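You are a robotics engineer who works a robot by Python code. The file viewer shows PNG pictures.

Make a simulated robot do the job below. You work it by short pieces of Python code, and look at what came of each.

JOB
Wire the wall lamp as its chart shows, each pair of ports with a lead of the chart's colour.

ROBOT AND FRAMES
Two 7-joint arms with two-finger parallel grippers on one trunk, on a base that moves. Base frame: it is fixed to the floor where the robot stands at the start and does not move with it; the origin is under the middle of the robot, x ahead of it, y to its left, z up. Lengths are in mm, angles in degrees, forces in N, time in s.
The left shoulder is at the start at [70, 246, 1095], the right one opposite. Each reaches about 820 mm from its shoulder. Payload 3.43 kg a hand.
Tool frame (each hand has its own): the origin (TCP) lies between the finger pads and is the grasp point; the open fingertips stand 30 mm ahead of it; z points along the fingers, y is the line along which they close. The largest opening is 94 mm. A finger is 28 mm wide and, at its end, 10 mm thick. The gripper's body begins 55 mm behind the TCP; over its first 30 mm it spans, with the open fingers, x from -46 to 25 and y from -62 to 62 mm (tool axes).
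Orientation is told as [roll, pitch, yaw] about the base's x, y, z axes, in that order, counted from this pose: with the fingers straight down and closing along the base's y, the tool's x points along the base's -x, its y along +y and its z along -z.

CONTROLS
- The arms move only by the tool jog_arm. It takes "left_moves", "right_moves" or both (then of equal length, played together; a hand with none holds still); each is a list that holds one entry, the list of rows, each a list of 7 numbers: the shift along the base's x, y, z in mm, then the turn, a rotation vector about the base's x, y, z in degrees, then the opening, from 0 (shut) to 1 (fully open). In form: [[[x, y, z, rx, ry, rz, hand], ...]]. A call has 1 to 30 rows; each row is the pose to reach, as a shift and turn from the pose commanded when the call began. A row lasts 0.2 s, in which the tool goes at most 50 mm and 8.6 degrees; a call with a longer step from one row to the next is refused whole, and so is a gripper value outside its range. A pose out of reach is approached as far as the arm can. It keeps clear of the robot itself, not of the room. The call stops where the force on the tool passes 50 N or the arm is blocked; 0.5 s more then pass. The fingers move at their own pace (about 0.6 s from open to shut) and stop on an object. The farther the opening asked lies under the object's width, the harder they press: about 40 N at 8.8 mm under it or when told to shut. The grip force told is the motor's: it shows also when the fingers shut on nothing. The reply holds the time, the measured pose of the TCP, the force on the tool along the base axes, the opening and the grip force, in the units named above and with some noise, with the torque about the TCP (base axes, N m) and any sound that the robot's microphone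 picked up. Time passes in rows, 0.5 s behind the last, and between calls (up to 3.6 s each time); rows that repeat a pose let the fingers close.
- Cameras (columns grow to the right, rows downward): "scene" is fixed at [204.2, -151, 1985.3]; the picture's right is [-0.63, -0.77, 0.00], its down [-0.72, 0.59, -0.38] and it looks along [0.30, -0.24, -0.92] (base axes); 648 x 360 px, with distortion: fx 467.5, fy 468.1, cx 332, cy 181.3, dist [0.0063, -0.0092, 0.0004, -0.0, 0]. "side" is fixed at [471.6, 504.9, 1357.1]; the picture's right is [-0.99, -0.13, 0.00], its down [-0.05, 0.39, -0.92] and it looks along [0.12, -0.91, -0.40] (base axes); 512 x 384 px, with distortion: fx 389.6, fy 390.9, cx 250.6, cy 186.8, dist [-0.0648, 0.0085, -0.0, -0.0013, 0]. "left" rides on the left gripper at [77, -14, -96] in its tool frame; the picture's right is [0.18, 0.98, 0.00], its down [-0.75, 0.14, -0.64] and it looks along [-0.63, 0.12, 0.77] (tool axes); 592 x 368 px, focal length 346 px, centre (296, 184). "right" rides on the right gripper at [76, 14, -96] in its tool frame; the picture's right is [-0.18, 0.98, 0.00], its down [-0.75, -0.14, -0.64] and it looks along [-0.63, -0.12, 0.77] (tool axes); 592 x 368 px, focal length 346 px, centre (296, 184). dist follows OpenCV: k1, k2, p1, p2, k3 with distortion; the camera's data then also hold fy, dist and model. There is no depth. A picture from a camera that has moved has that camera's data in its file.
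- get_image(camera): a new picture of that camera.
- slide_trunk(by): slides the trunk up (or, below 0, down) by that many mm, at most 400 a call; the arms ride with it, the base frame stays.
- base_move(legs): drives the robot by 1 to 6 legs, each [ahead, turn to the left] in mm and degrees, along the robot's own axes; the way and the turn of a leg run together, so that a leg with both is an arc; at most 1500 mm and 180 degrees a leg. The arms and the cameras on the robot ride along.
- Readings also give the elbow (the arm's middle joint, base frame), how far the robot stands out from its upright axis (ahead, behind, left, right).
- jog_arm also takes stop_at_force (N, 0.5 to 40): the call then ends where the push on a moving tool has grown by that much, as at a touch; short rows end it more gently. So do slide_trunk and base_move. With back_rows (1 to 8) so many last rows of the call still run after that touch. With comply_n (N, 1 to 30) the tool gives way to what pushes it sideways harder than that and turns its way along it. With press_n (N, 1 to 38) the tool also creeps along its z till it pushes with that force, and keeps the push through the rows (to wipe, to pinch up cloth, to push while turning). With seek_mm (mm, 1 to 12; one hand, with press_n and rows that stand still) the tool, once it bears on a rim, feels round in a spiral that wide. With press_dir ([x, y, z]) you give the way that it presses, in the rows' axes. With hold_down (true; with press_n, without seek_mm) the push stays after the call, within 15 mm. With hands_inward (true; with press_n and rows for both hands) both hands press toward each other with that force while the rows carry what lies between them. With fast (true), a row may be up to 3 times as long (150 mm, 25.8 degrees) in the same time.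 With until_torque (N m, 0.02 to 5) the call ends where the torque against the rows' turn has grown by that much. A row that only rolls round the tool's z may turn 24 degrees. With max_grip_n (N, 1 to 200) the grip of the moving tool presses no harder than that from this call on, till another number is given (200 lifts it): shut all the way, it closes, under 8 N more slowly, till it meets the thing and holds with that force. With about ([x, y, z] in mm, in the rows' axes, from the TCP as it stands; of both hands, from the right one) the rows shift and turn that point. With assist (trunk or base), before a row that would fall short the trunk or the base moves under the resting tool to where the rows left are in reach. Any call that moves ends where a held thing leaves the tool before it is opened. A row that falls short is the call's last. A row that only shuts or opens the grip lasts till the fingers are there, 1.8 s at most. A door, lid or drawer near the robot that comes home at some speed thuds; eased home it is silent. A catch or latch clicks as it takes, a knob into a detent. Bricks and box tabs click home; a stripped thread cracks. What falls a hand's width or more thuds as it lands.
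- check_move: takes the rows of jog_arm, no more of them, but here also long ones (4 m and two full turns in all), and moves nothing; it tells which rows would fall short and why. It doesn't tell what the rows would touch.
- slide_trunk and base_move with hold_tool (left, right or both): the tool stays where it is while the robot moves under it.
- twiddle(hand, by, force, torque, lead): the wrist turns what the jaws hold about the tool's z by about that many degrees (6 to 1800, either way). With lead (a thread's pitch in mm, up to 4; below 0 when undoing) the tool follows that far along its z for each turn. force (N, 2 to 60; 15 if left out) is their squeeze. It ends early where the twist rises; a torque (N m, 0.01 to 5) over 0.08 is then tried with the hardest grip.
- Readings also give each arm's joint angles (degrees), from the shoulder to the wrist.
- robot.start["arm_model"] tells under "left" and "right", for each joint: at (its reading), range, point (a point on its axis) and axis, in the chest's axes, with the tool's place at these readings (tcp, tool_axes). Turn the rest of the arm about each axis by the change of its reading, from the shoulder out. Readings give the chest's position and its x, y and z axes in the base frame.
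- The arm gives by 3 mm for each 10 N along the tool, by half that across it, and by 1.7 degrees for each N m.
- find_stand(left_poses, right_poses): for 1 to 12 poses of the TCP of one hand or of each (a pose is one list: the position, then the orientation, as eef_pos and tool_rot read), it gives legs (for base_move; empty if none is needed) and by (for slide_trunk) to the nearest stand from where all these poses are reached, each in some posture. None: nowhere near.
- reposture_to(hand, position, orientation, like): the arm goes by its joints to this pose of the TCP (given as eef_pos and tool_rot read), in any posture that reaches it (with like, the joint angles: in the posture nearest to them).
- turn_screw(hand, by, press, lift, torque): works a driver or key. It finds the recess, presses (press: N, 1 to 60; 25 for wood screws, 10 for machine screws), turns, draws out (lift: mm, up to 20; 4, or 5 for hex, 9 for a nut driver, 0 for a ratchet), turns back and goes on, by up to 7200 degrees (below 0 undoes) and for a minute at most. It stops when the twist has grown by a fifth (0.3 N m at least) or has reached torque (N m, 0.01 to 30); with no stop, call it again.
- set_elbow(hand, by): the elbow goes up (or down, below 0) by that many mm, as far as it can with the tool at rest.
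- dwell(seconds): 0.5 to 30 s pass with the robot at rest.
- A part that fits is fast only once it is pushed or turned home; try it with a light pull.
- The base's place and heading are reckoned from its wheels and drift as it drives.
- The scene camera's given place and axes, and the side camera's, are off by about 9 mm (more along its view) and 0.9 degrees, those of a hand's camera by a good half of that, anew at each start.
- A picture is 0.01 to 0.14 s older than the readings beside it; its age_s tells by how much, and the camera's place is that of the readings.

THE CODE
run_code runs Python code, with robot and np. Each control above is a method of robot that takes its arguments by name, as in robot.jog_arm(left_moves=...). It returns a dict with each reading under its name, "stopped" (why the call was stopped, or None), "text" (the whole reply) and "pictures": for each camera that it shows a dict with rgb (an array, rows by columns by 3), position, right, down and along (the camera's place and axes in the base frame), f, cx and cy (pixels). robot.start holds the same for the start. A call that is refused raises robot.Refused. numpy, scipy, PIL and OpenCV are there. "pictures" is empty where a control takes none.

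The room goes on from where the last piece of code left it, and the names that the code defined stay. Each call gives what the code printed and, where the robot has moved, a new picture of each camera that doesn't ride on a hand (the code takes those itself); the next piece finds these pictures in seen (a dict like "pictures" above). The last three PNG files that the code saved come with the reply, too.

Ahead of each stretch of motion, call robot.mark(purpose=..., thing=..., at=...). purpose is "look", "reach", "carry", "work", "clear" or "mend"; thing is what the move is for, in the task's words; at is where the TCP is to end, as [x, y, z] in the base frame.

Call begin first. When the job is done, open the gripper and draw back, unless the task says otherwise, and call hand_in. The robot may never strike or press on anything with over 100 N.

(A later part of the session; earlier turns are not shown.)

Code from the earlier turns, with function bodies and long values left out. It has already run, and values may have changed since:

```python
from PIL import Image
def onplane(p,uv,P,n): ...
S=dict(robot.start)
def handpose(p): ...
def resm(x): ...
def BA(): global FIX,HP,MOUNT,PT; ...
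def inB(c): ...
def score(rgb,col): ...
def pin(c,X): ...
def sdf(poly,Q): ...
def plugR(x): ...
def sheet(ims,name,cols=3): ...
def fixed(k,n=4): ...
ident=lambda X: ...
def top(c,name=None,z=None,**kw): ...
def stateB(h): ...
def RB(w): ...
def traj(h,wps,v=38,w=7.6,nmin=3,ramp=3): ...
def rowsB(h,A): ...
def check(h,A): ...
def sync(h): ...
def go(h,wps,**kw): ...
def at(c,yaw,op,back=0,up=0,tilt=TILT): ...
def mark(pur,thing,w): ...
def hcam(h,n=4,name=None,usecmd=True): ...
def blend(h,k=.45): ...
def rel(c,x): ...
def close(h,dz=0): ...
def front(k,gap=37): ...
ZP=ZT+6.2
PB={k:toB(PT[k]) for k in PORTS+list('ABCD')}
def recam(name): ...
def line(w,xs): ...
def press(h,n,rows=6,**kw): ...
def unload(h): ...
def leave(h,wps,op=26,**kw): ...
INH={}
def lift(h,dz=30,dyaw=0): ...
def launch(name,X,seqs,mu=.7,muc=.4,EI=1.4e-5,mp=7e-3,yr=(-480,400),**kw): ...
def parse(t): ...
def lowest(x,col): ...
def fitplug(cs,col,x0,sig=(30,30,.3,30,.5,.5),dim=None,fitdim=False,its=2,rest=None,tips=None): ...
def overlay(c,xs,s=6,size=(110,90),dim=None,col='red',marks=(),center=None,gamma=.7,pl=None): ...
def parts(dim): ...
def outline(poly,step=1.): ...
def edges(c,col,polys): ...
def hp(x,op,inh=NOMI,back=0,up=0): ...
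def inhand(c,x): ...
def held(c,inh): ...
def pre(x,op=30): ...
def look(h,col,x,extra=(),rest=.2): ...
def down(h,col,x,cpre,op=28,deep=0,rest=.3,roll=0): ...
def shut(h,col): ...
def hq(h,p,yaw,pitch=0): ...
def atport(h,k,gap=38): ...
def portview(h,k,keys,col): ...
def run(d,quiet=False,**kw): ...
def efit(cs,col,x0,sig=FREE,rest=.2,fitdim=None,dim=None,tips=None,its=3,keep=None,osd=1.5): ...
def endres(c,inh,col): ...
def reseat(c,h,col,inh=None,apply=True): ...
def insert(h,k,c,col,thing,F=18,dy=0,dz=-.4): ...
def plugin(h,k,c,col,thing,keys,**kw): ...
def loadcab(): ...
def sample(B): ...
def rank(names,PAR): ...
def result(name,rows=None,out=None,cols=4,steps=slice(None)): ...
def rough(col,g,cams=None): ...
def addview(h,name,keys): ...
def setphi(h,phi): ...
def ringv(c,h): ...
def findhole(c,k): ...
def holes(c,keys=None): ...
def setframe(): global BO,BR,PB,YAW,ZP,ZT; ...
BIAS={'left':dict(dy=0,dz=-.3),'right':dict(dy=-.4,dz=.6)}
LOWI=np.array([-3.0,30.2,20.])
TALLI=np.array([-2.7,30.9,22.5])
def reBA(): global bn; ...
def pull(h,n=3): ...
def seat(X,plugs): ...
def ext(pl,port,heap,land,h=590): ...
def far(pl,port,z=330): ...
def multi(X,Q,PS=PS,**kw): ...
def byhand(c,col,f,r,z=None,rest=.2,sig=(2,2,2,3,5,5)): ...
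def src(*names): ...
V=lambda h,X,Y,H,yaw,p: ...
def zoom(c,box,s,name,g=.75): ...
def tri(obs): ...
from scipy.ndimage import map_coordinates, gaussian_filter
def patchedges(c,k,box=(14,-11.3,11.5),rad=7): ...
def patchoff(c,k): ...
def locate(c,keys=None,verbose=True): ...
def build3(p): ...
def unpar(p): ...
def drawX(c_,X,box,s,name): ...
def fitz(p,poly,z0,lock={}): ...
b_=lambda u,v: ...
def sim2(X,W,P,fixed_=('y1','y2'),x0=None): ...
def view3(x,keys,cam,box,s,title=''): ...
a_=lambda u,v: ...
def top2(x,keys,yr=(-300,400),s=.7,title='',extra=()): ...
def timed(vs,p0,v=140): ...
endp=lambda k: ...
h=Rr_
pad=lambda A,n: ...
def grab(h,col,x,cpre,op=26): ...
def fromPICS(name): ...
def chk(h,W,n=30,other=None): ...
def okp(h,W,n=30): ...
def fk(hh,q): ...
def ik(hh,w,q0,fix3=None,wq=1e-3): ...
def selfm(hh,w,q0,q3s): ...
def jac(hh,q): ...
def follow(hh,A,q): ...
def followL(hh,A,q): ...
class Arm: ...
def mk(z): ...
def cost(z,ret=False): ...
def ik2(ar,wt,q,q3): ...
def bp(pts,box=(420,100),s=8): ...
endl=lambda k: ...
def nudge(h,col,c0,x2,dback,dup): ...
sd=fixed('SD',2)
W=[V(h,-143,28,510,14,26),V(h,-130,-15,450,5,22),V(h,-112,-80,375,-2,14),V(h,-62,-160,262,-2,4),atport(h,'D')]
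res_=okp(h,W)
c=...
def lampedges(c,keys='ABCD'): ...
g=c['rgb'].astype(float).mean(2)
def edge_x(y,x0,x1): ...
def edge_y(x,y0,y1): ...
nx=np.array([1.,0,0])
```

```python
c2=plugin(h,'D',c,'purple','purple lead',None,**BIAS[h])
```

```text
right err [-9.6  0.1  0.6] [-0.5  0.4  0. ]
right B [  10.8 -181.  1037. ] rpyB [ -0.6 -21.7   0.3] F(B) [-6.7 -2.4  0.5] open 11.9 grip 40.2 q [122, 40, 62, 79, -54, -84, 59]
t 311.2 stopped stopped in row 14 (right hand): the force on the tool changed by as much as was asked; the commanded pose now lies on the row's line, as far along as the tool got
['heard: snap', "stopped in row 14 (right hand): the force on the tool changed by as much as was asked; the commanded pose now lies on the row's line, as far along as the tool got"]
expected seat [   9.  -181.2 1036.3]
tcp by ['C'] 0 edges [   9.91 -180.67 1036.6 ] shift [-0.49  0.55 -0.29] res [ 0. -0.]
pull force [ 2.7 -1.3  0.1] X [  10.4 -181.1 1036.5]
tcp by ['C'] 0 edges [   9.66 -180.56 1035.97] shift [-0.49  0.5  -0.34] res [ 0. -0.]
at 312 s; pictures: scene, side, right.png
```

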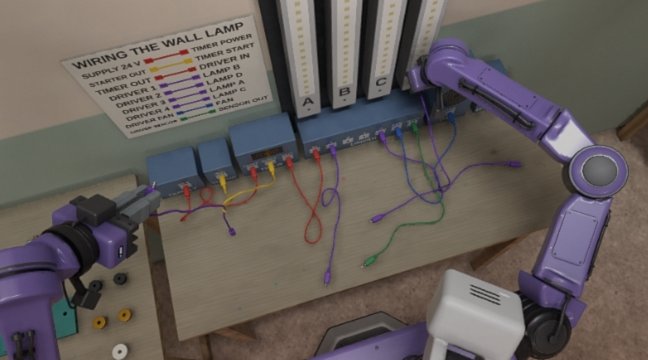

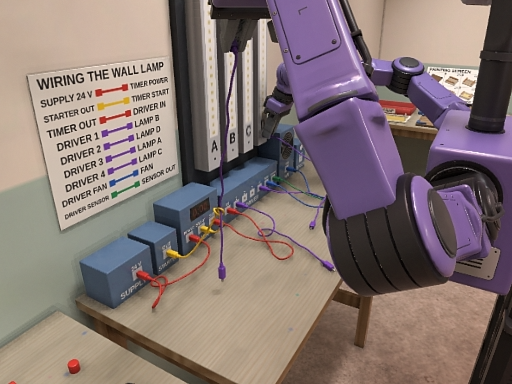

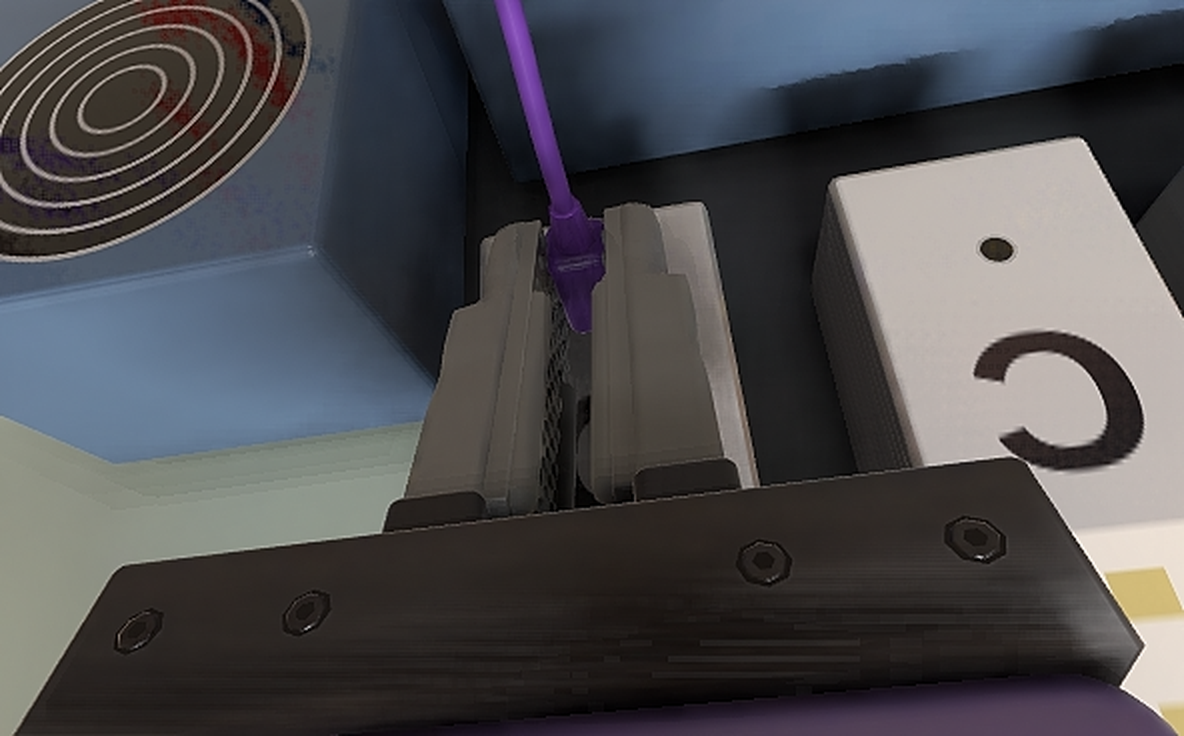

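```python
NOMI=LOWI; sc=fixed('SC',6); x=rough('purple',(-214,-11,91),[sc]); w=pre(x)
unload(h); A=leave(h,[[-140,-85,1055,48,20,0,30],w]); check(h,A)
mark('reach','purple lead',w); r=run({h:A}); blend(h)
cpre,x=look(h,'purple',x)
```

```text
rough [-216.2   -11.51  824.75  100.05    0.      0.  ] 0.07
19 every row is in reach
right err [-0.5  0.4  0.7] [-0.7  0.2  0.1]
right B [-212.8  -33.2  907.8] rpyB [  0.3 -19.3 100.1] F(B) [-0.5 -0.   0.4] open 29.7 grip 0.0 q [103, 53, 74, 119, -51, -78, -17]
t 317.8 stopped None
plug [-218.08   -9.19  824.91  100.17   -0.7     1.86] rms 0.2 sd [0.05 0.3  0.37 0.33 1.79 1.63] n [122, 24]
at 318 s; pictures: scene, side, right.png, t.png
```

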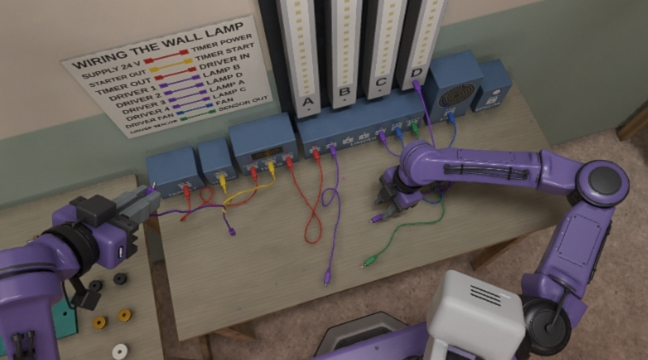

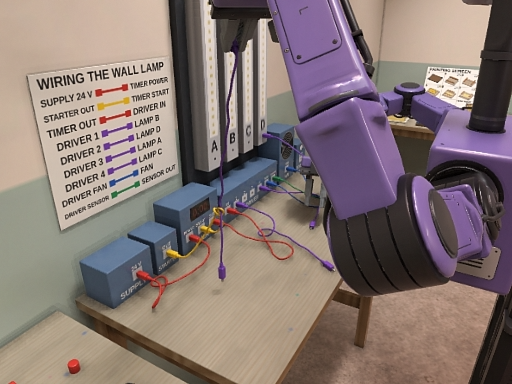

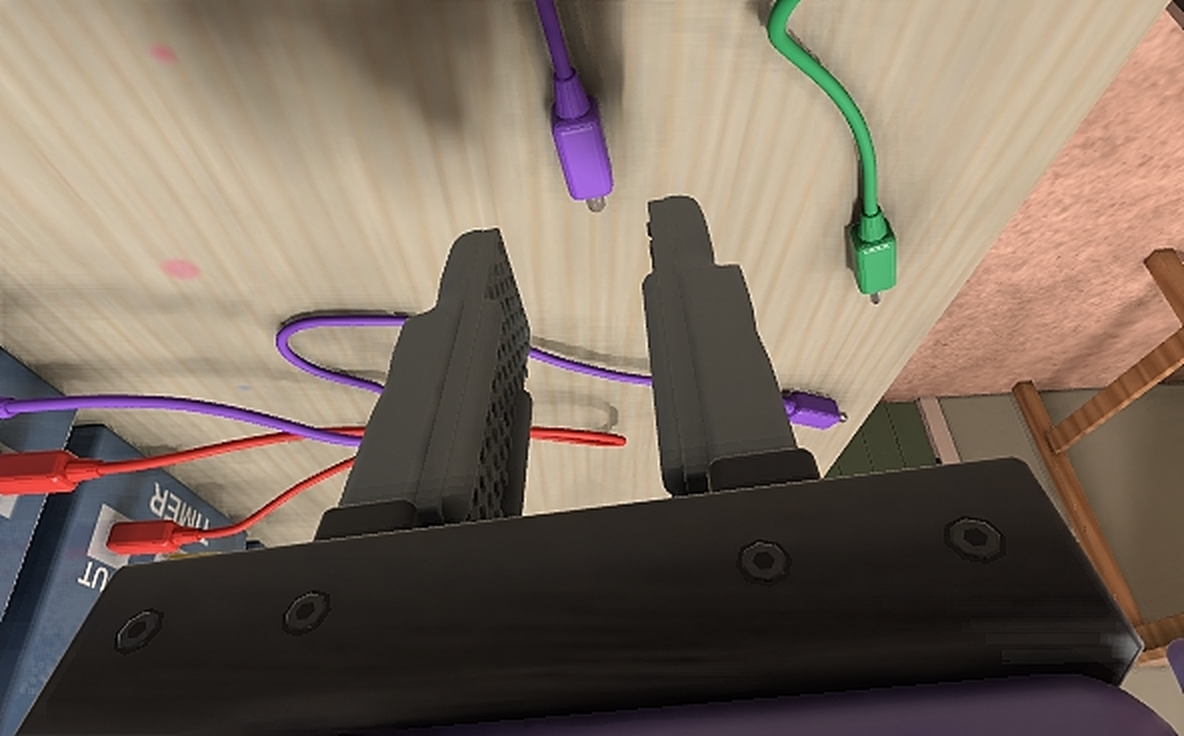

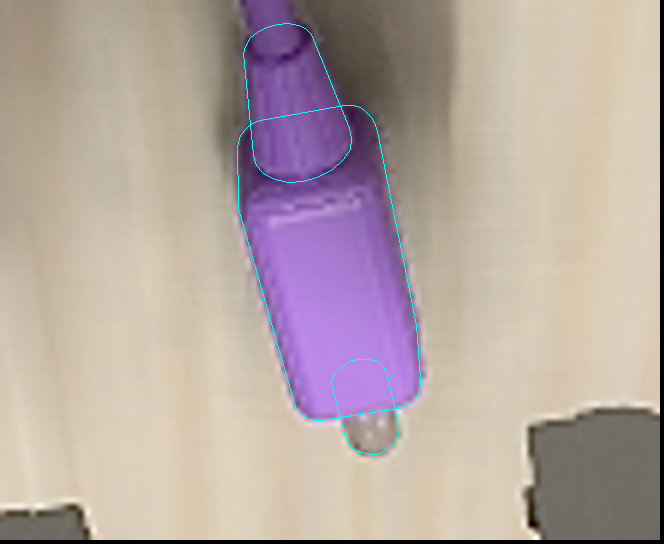

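```python
import inspect
print(stateB('left'), stateB('right'))
cpre,x=look(h,'purple',x)
sc=fixed('SC',4); top(sc,'top.png')
```

```text
[-241.39  405.14 1344.99  -42.     50.83   -0.13    0.  ] [-212.5   -33.48  907.43  100.07   19.68    0.14   30.  ]
plug [-218.08   -9.2   824.92  100.16   -0.74    1.96] rms 0.2 sd [0.05 0.3  0.37 0.33 1.75 1.57] n [122, 24]
at 318 s; pictures: right.png, t.png, top.png
```

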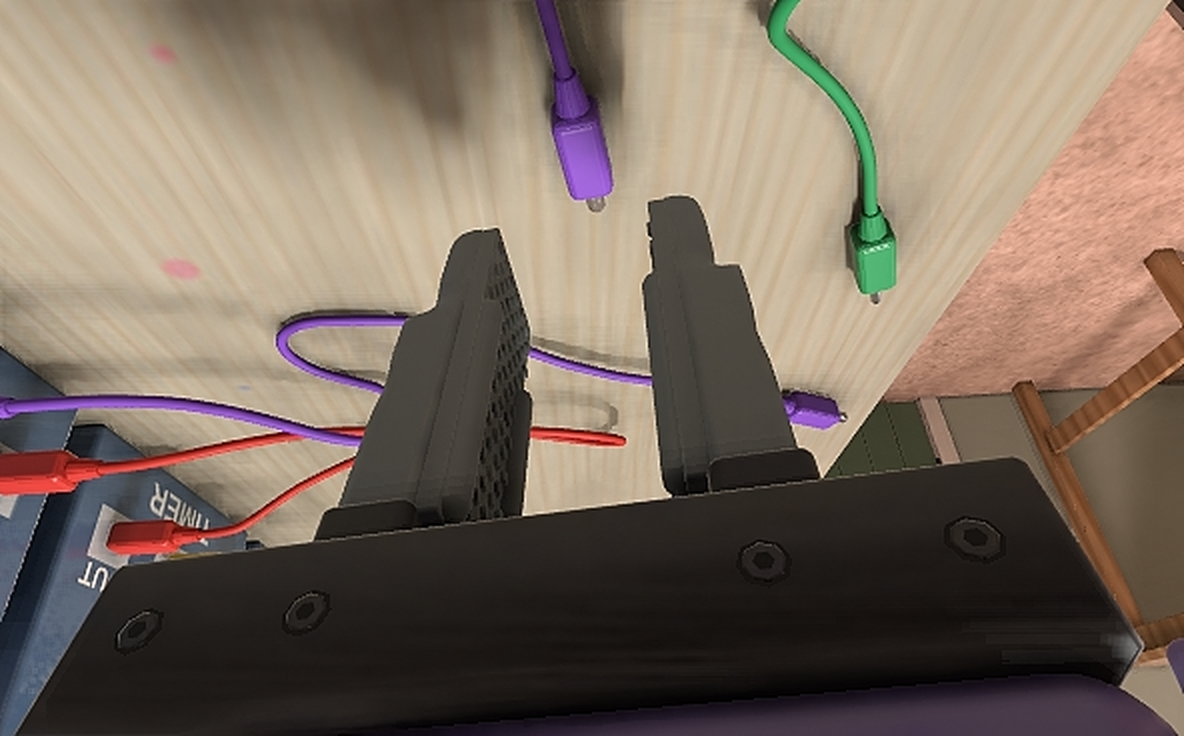

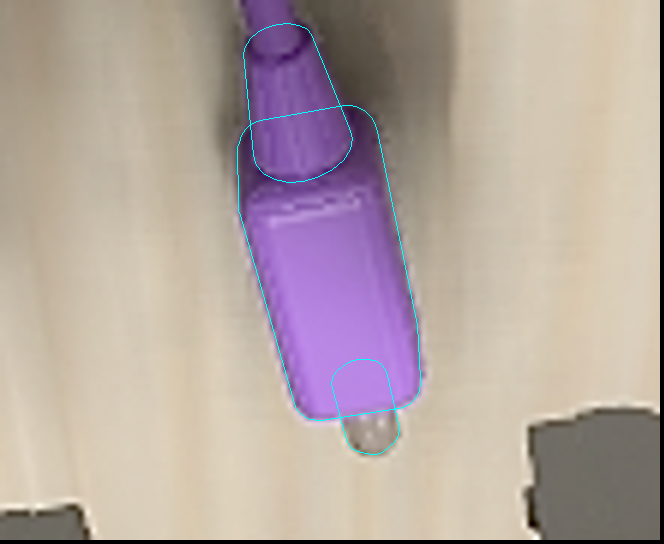

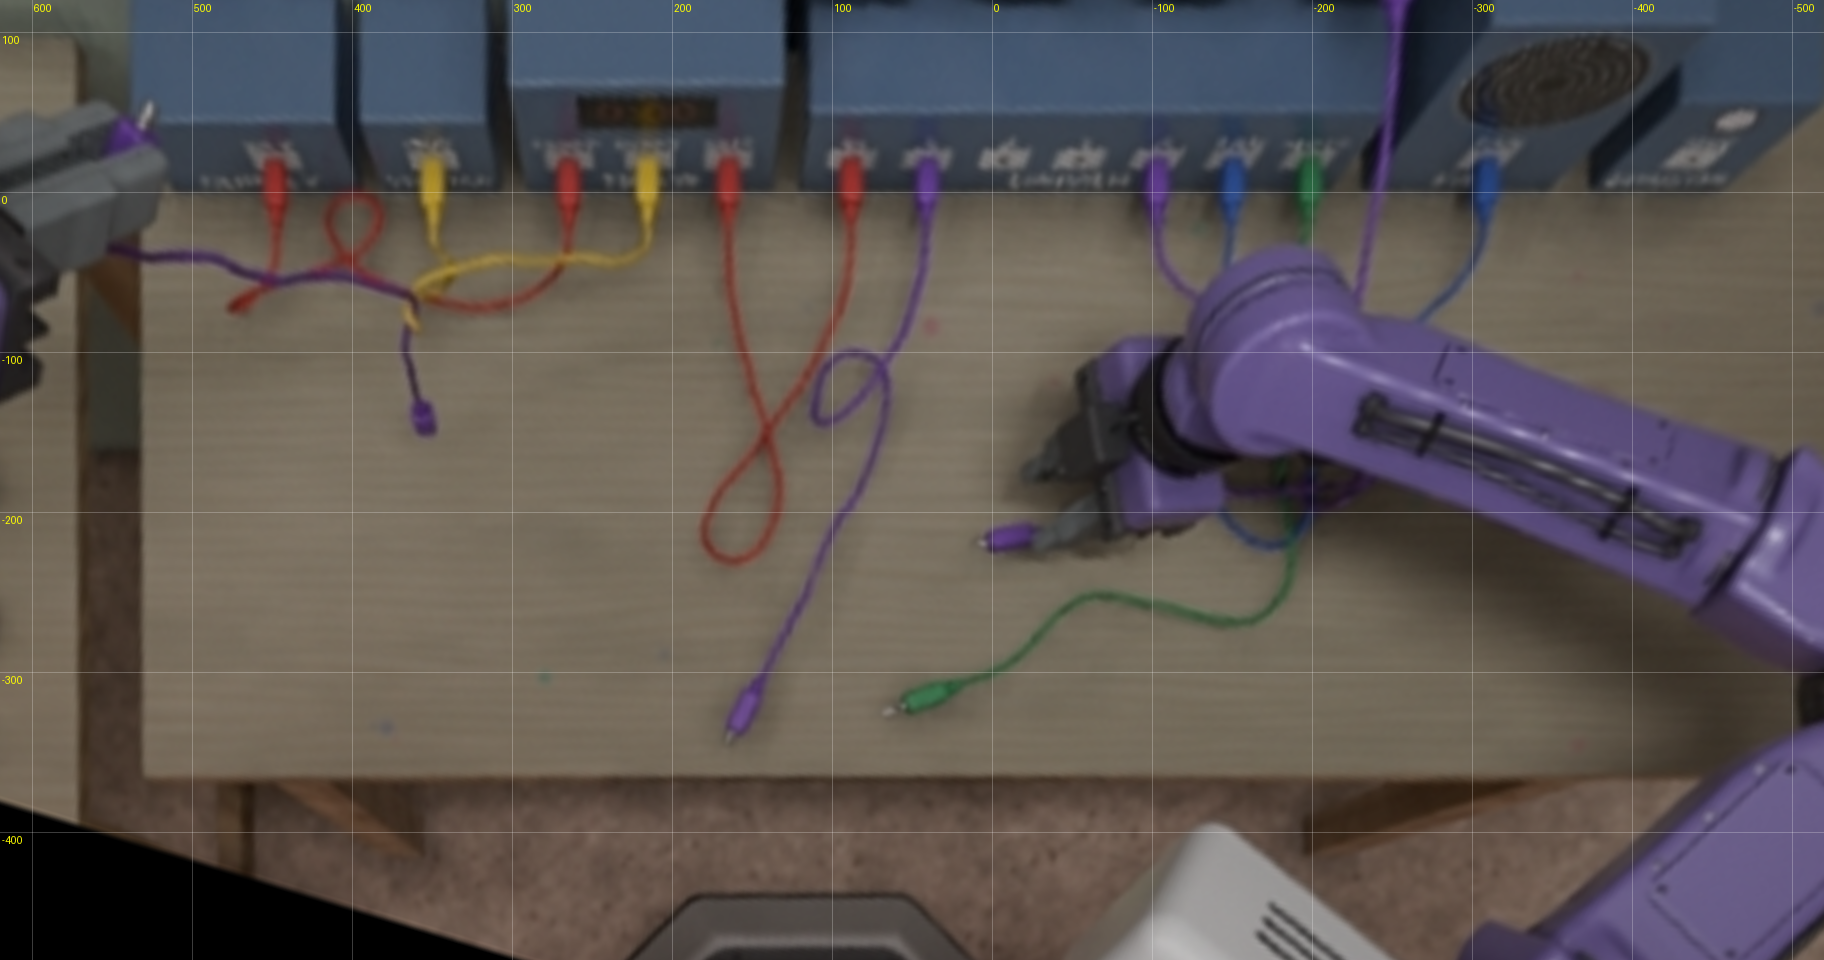

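```python
c,x2,ok=grab(h,'purple',x,cpre)
```

```text
plug [-218.68   -9.06  824.81  100.06    0.68    1.13] rms 0.39 sd [0.06 0.43 0.31 0.19 0.72 0.97] offs [-1.16 -0.1 ] | in hand [-2.05 30.18 18.38] side 1.5 skew -0.1 F [-0.9, -0.4, 0.8] None
opening 11.9 39.8
held
at 320 s; pictures: scene, side, g.png
```

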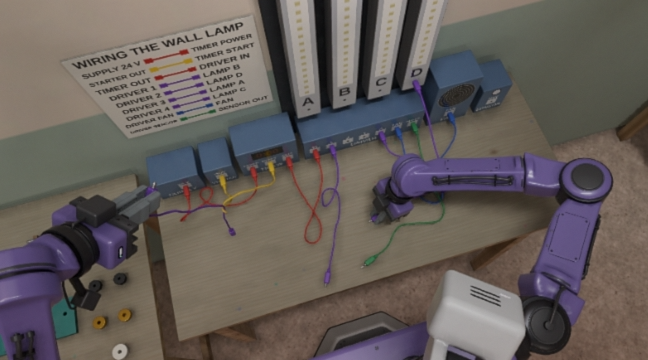

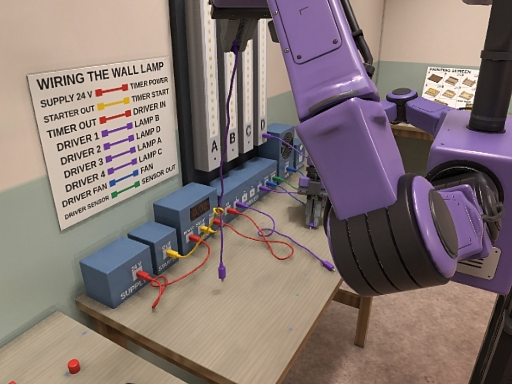

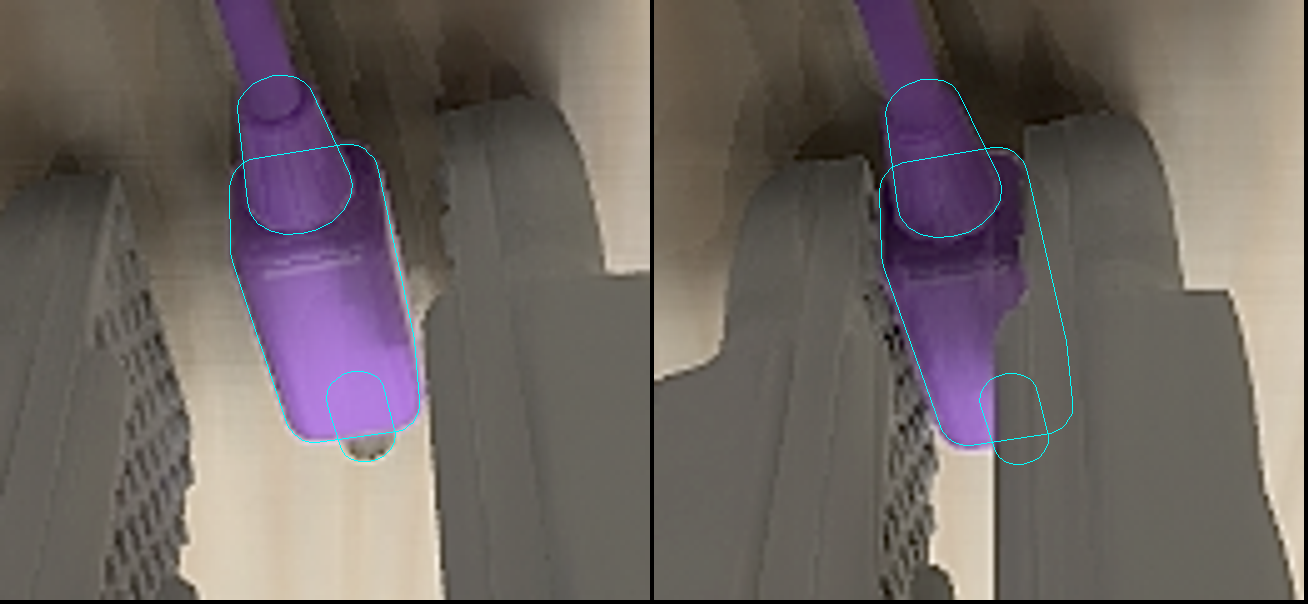

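```python
W=[lift(h,25),V(h,-175,-15,80,55,0),V(h,-95,-4,65,14,0),atport(h,'d2')]
print(okp(h,W))
mark('carry','purple lead (DRIVER 2 - LAMP D)',W[-1])
r=go(h,W,v=30); blend(h)
c=hcam(h); reseat(c,h,'purple',apply=False)
c,d=portview(h,'d2',None,'purple')
```

```text
ok
right err [-1.1 -2.3 -0.4] [ 0.1 -0.1  0.1]
right B [-50.6  -2.1 890.9] rpyB [  0.1 -18.5   0.1] F(B) [-0.3 -0.9 -0.5] open 11.9 grip 40.0 q [111, 23, 59, 90, -68, -71, 85]
t 324.2 stopped None
end residuals [ 0.1  -1.33] (9, 4) -> [-2.32 30.01 20.07]
tcp by [] 13 edges [-50.81  -1.68 890.78] shift [-0.17  0.43 -0.05] res [ 0.2 -0.1  0.  -0.1 -0.   0.  -0.1 -0.1 -0.  -0.   0.   0.2 -0. ]
plug [-39.29  -1.61 862.81   0.09   0.12   0.11] tip-hole [-16.29  -1.73  -0.43]
at 324 s; pictures: scene, side, right.png, t.png
```

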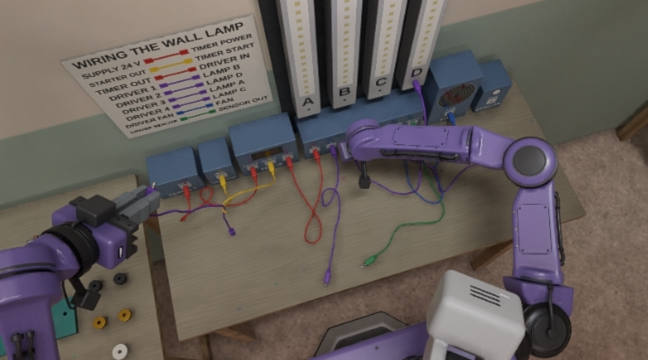

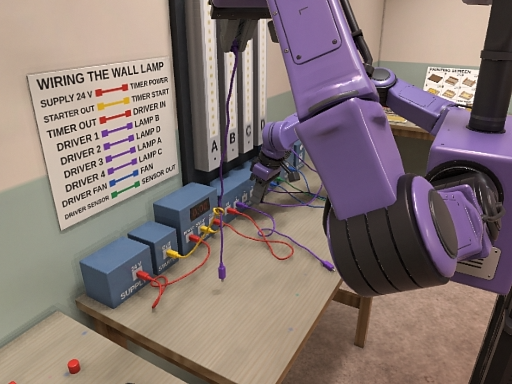

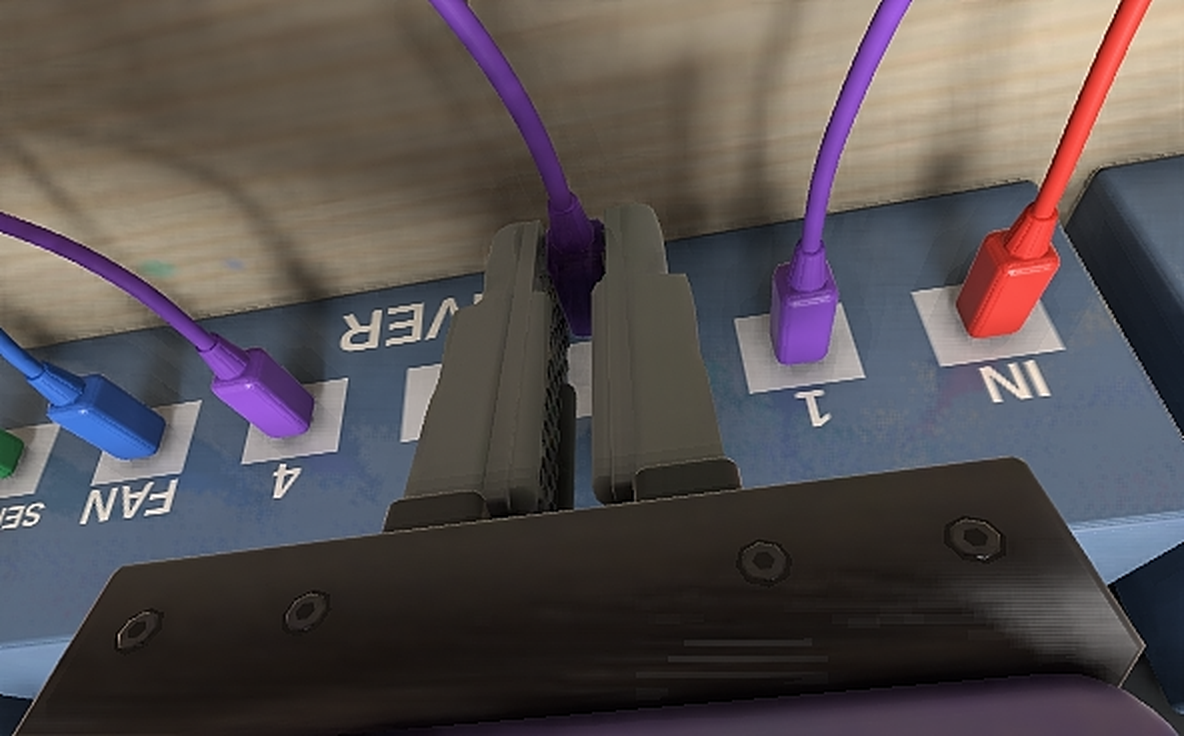

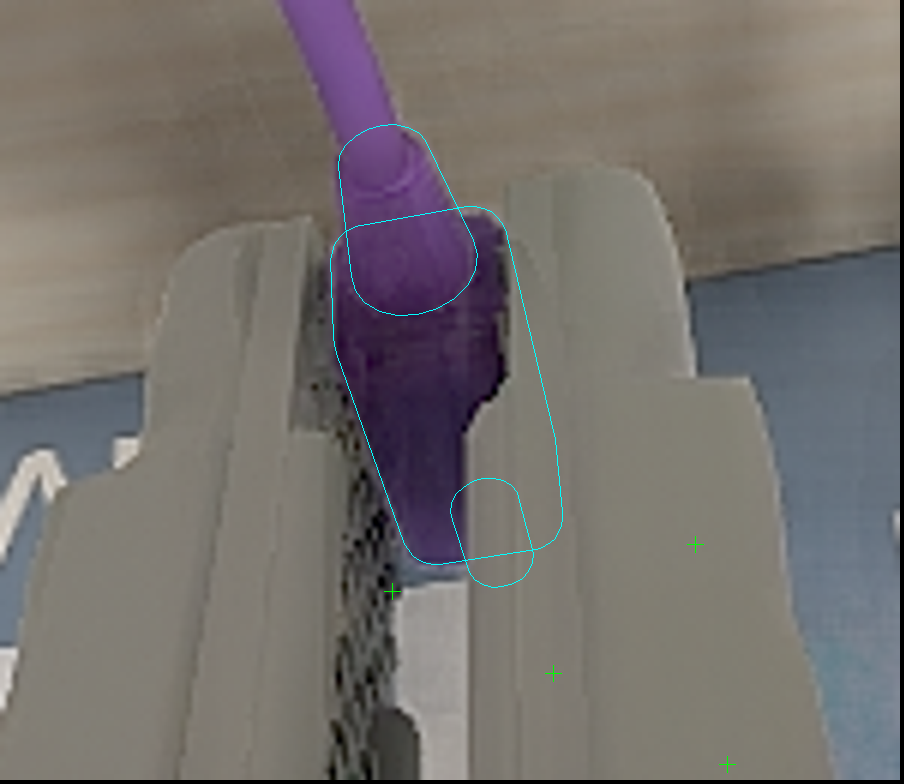

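```python
INH[h]=np.array([-2.2,30.1,19.3])
c2=plugin(h,'d2',c,'purple','purple lead into DRIVER 2',None,**BIAS[h])
```

```text
right err [-10.3   0.5  -0.1] [-0.5  0.9 -0.2]
right B [-25.6   1.3 891.5] rpyB [ -0.6 -18.4  -0. ] F(B) [-5.8 -4.   2.5] open 11.9 grip 39.8 q [109, 19, 60, 82, -65, -72, 81]
t 327.7 stopped stopped in row 14 (right hand): the force on the tool changed by as much as was asked; the commanded pose now lies on the row's line, as far along as the tool got
['heard: snap', "stopped in row 14 (right hand): the force on the tool changed by as much as was asked; the commanded pose now lies on the row's line, as far along as the tool got"]
expected seat [-26.6  -0.  891.3]
tcp by ['d3'] 13 edges [-25.65   0.68 891.37] shift [-0.   -0.34  0.39] res [ 0.1  0.1  0.3 -0.1  0.1 -0.   0.1 -0.   0.  -0.  -0.1 -0.1  0.1  0.2 -0.1]
pull force [ 1.9 -2.5 -0.8] X [-25.9   1.3 891.2]
tcp by ['d3'] 13 edges [-25.87   0.73 891.06] shift [-0.05 -0.06  0.38] res [ 0.1  0.   0.2 -0.1  0.1 -0.   0.1 -0.  -0.1 -0.   0.1 -0.1  0.1  0.1 -0.1]
at 329 s; pictures: scene, side, right.png
```

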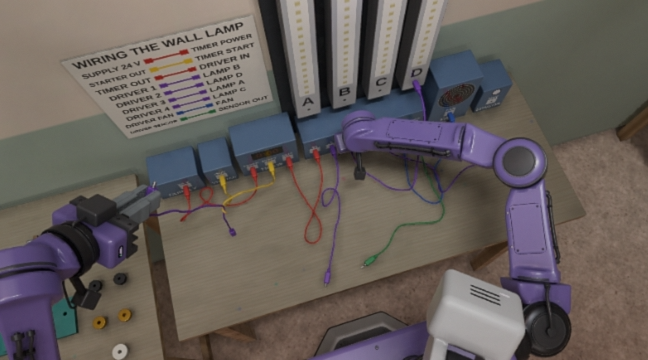

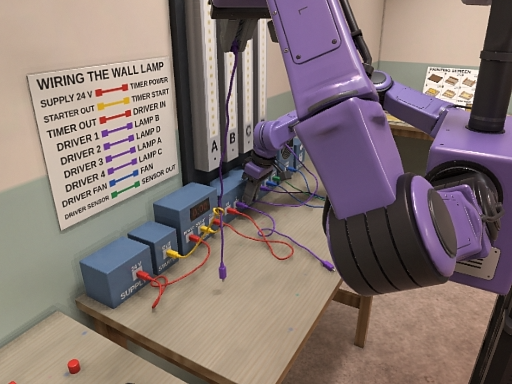

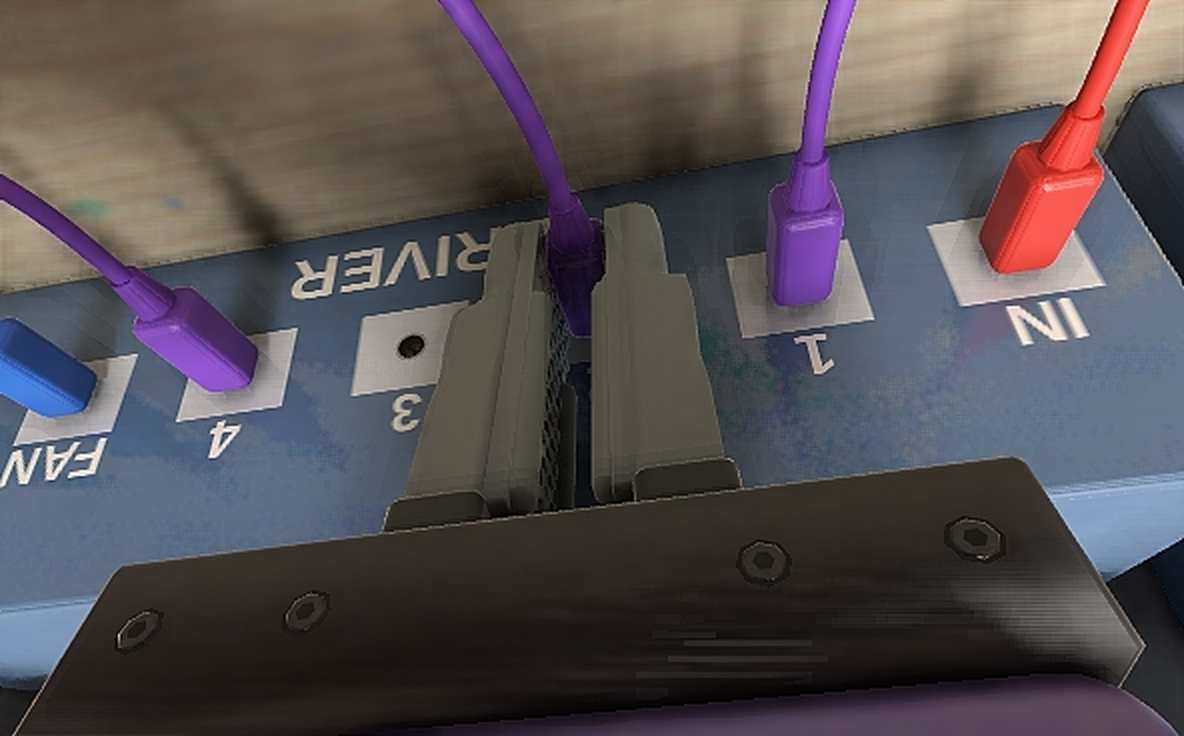

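```python
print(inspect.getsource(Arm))
sc=fixed('SC',4); top(sc,'top.png'); sd=fixed('SD',4); zoom(sd,(180,100,400,300),5,'sd.png')
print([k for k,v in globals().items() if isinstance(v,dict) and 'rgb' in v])
```

```text
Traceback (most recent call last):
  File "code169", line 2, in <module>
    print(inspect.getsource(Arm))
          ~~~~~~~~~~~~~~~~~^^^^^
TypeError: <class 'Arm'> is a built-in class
at 329 s; pictures: none, as the robot has not moved
```

```python
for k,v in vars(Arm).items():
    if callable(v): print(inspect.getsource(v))
sc=fixed('SC',4); top(sc,'top.png'); sd=fixed('SD',4); zoom(sd,(180,100,400,300),5,'sd.png')
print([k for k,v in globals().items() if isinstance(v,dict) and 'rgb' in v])
```

```text
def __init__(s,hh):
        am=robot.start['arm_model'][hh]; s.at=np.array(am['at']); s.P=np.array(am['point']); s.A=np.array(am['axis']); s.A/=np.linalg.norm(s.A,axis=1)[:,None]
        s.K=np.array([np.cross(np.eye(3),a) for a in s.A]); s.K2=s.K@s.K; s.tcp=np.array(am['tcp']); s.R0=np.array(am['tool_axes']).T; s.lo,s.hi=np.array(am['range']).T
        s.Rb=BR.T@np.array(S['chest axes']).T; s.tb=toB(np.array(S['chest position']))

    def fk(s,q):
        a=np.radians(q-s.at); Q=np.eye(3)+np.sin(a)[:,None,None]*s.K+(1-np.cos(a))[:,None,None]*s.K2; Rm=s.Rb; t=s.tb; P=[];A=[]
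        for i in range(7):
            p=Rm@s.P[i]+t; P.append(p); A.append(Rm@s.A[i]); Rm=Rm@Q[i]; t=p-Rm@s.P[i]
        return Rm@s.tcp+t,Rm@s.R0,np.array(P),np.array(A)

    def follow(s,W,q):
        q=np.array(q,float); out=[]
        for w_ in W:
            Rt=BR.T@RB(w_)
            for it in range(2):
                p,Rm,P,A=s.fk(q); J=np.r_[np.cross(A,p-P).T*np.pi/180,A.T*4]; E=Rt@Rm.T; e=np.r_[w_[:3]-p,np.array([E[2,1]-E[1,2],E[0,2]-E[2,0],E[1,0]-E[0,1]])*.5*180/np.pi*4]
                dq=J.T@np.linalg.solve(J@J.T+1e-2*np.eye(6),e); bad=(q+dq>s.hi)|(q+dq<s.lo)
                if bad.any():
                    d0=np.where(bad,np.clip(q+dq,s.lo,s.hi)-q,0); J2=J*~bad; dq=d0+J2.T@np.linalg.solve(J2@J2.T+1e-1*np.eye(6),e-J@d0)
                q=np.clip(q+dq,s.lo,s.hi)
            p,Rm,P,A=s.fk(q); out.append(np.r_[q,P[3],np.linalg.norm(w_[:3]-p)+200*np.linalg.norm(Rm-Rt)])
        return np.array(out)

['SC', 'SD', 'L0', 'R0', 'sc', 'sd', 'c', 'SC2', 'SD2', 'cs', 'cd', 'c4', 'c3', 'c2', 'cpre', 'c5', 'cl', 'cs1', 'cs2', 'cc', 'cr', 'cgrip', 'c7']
at 329 s; pictures: top.png, sd.png
```

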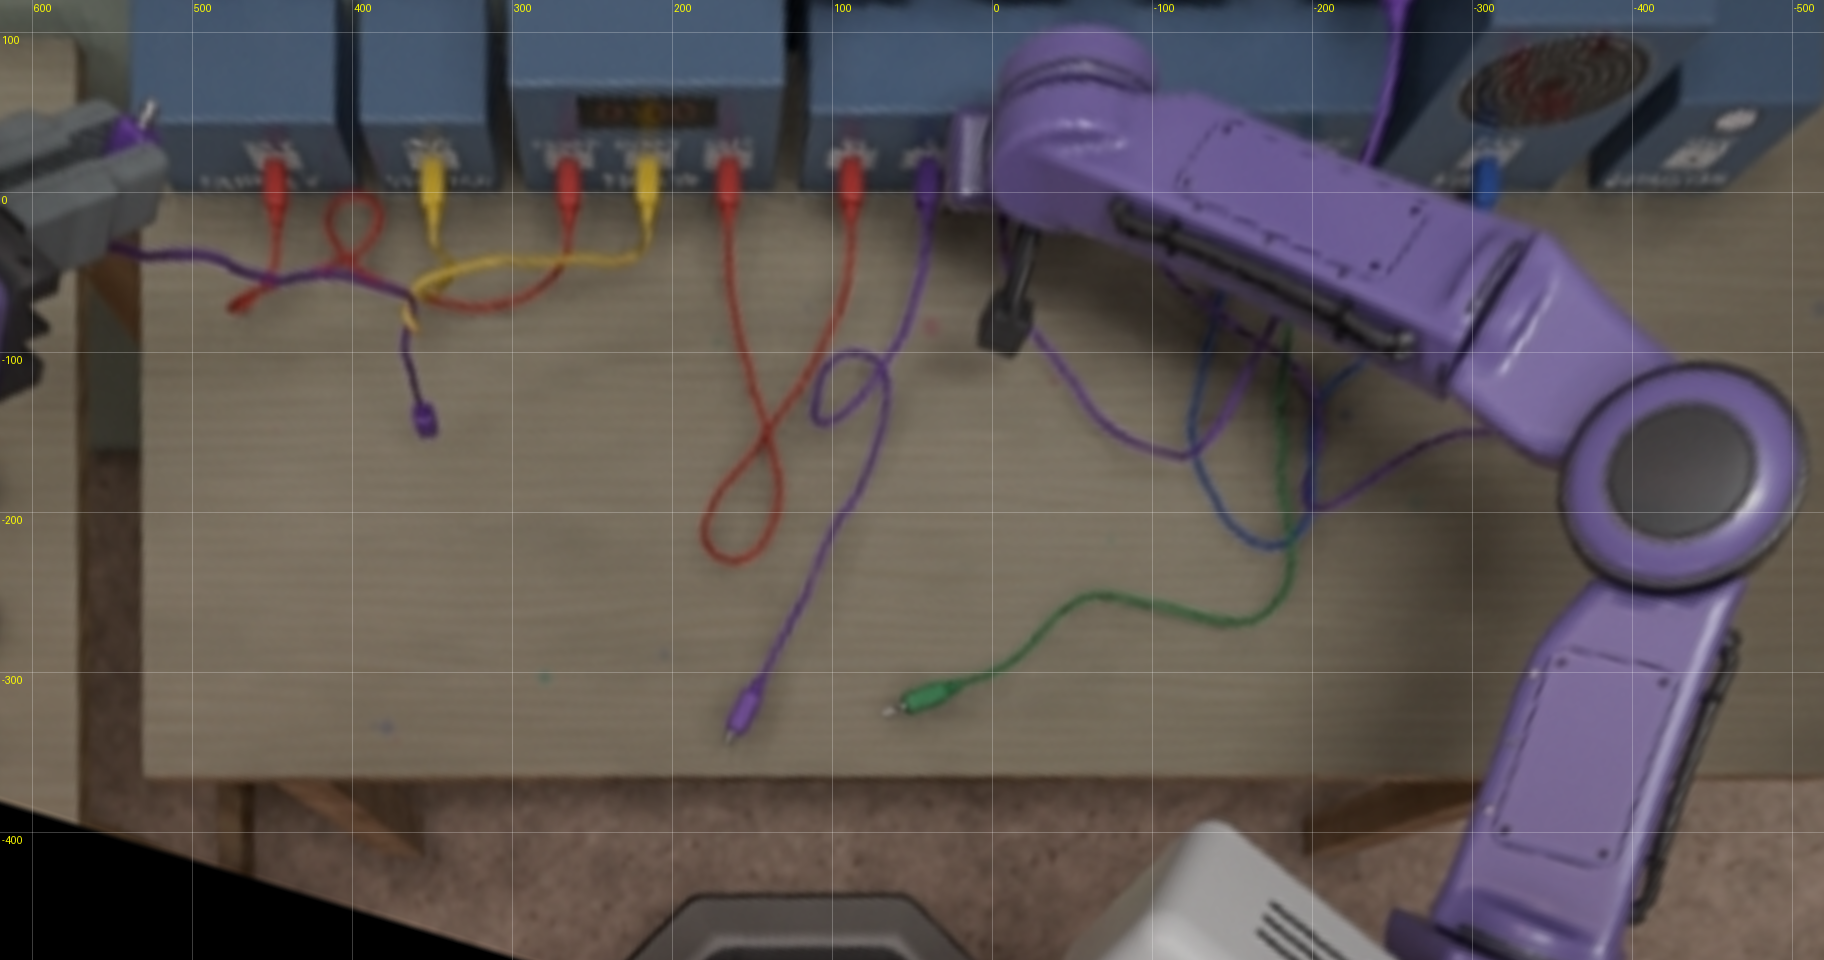

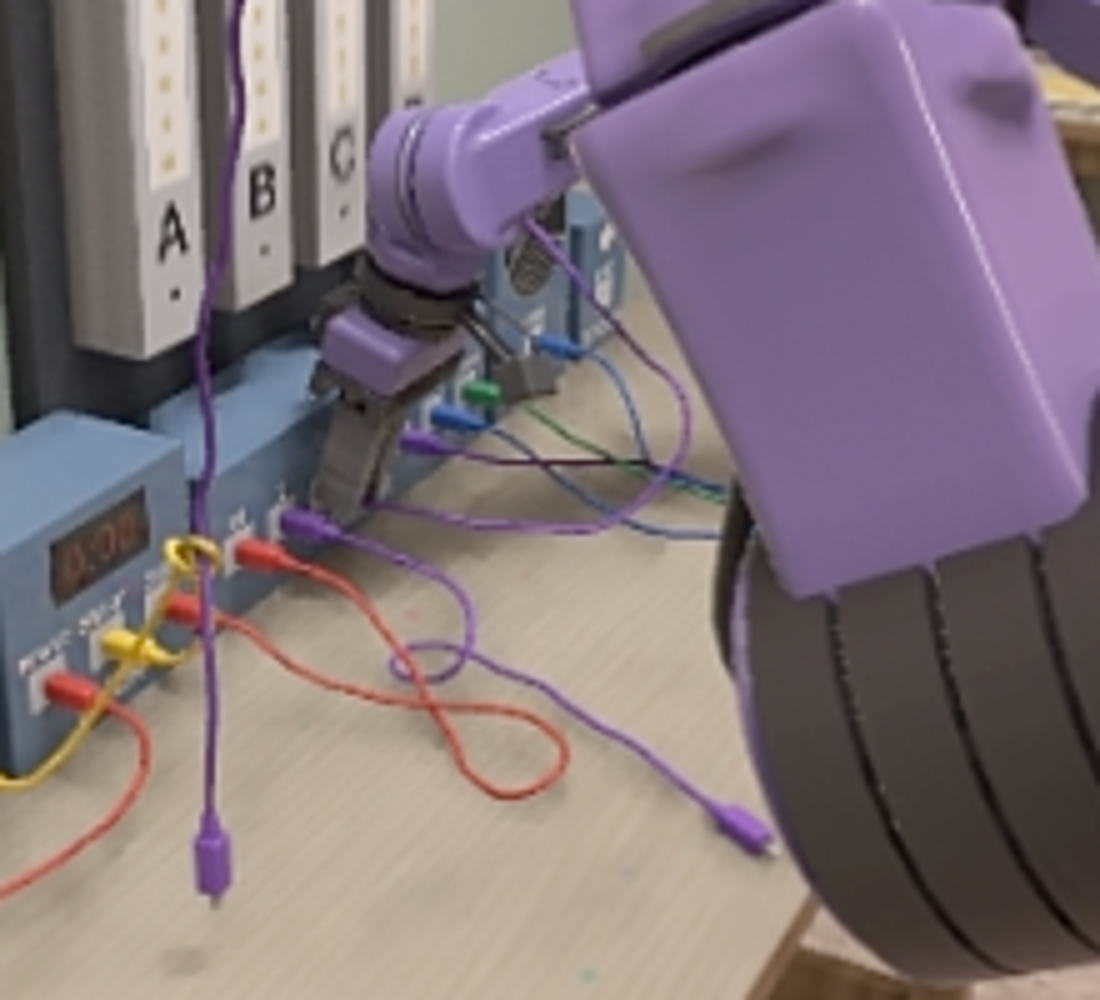

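```python
ims=[]
for k in ('SC2','cs','cs1','cs2'):
    cc_=globals()[k]; uv=pin(cc_,np.array([-180,-415,ZP])); print(k,uv,cc_['position'].round())
    u,v=int(uv[0]),int(uv[1])
    ims.append(Image.fromarray(cc_['rgb'].astype(np.uint8)).crop((u-50,v-40,u+50,v+40)).resize((500,400),Image.BICUBIC))
sheet(ims,'t.png')
print([k for k in S if 'joint' in k])
```

```text
SC2 [536.52 438.59] [ 204. -151. 1985.]
cs [514.77 164.18] [-547.  195. 1976.]
cs1 [342.2  314.35] [-100.  144.  918.]
cs2 [363.12 320.77] [-92. 161. 923.]
['left_joint angles', 'right_joint angles', "left joints allow a turn about the tool's z of", "right joints allow a turn about the tool's z of"]
at 329 s; pictures: t.png
```

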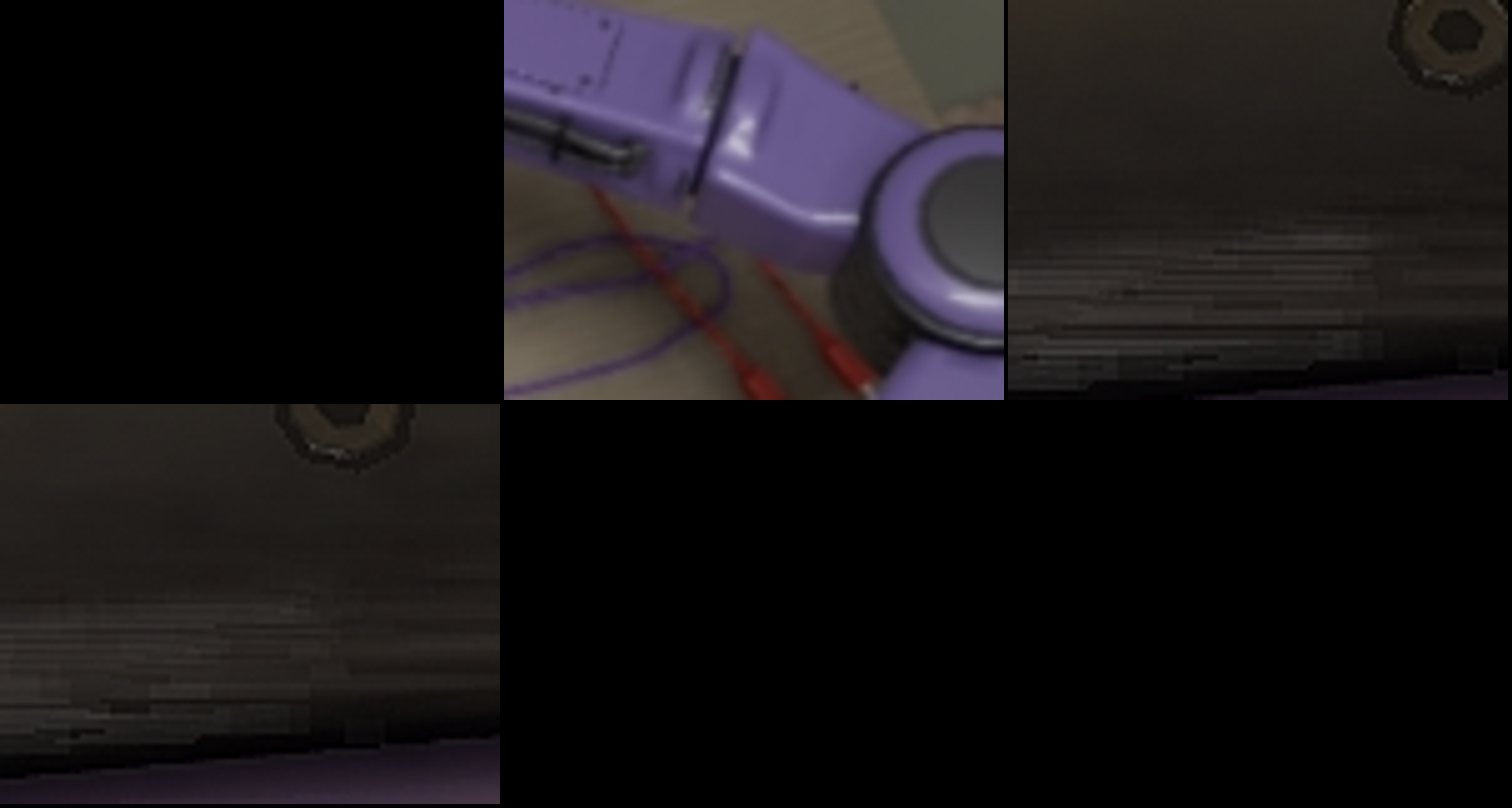

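```python
NOMI=TALLI
AR=Arm('right'); q0=S['right_joint angles']
for yaw in (-90,-100,-110):
    xg=np.array([-180,-415,ZP,yaw,0,0.])
    p=hp(xg,30,NOMI,back=10,up=55); g=hp(xg,26,NOMI)
    w=stateB(h); w1=w+[-22,0,45,0,0,0,26]
    INH_=INH[h]; INH[h]=TALLI
    W=[w1,[-190,-50,975,-15,20,0,28],[-225,-250,965,-55,21,0,30],p,g,g+[0,0,30,0,0,0,0],V(h,-200,-330,130,-60,0),V(h,-130,-150,180,-15,0),atport(h,'C')]
    INH[h]=INH_
    A=traj(h,W); o=AR.follow(A,q0)
    print(yaw,okp(h,W)); print(np.c_[A[::3,:4],o[::3]].round().astype(int))
```

```text
-90 ok
[[ -34    1  903    0  111   20   60   85  -64  -73   83 -297 -245 1181    0]
 [-107   -9  959   -3  124   28   59  104  -60  -78   96 -334 -282 1231    0]
 [-197  -64  975  -18  139   39   53  127  -59  -82  119 -392 -332 1263    0]
 [-220 -173  971  -40  151   55   37  134  -59  -91  132 -456 -396 1240    0]
 [-222 -277  961  -62  163   69   21  131  -61 -104  143 -503 -435 1193    0]
 [-191 -361  934  -84  157   68   17  115  -63 -102  151 -491 -433 1191    0]
 [-180 -401  866  -90  144   68   18  107  -71  -92  149 -471 -433 1172    0]
 [-199 -358  950  -74  164   74   15  120  -65 -107  143 -512 -445 1168    0]
 [-204 -288  989  -51  166   72   23  128  -61 -106  130 -512 -440 1184    0]
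 [-177 -202 1015  -29  154   59   38  126  -58  -92  112 -471 -407 1232    0]
 [-110 -122 1031   -9  140   45   51  111  -56  -82   90 -407 -357 1251    0]
 [ -25  -93 1035   -1  128   34   57   89  -53  -80   72 -353 -308 1238    0]]
-100 ok
[[ -34    1  903    0  111   20   60   85  -64  -73   83 -297 -245 1181    0]
 [-106   -9  959   -3  124   28   59  104  -60  -78   96 -333 -282 1230    0]
 [-196  -62  975  -18  139   39   53  126  -59  -82  119 -391 -330 1263    0]
 [-219 -170  971  -38  151   55   38  134  -59  -91  131 -454 -395 1240    0]
 [-224 -268  963  -60  162   68   22  132  -60 -103  143 -501 -433 1197    0]
 [-201 -333  948  -82  159   66   17  120  -59 -104  154 -492 -429 1202    0]
 [-176 -394  895 -100  146   62   18  105  -61  -96  158 -460 -421 1195    0]
 [-183 -392  916  -95  152   65   17  108  -62 -100  155 -478 -428 1193    0]
 [-202 -348  958  -73  166   73   15  121  -63 -108  144 -513 -443 1175    0]
 [-204 -288  989  -51  166   72   22  128  -61 -105  129 -513 -441 1183    0]
 [-176 -201 1014  -29  154   59   38  126  -58  -92  111 -471 -407 1232    0]
 [-109 -122 1031   -8  140   45   51  111  -56  -82   89 -407 -356 1252    0]
 [ -24  -93 1035   -1  128   34   57   89  -53  -79   72 -354 -308 1239    0]]
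-110 ok
[[ -34    1  903    0  111   21   60   85  -64  -73   83 -297 -245 1181    0]
 [-108  -10  959   -3  124   28   59  105  -60  -78   96 -334 -282 1231    0]
 [-197  -66  975  -19  139   39   52  127  -59  -82  120 -393 -333 1263    0]
 [-219 -176  970  -39  151   56   37  134  -60  -92  131 -458 -399 1236    0]
 [-223 -270  962  -61  162   68   22  131  -60 -104  144 -500 -433 1198    0]
 [-204 -325  951  -84  160   64   18  120  -57 -104  156 -490 -425 1209    0]
 [-177 -377  926 -106  149   58   18  104  -53 -100  165 -455 -408 1218    0]
 [-175 -402  883 -110  142   59   18  100  -57  -94  164 -445 -412 1199    0]
 [-192 -371  942  -89  159   66   15  113  -60 -104  154 -491 -430 1198    0]
 [-206 -332  968  -67  168   74   15  124  -62 -109  140 -517 -445 1173    0]
 [-199 -268  996  -44  164   69   26  129  -60 -102  124 -505 -435 1196    0]
 [-163 -174 1021  -22  151   55   42  123  -57  -88  105 -454 -393 1243    0]
 [ -76 -108 1033   -5  136   40   54  103  -55  -80   82 -385 -337 1250    0]
 [ -14  -91 1035    0  127   32   58   86  -52  -79   70 -348 -301 1236    0]]
at 329 s; pictures: scene, side
```

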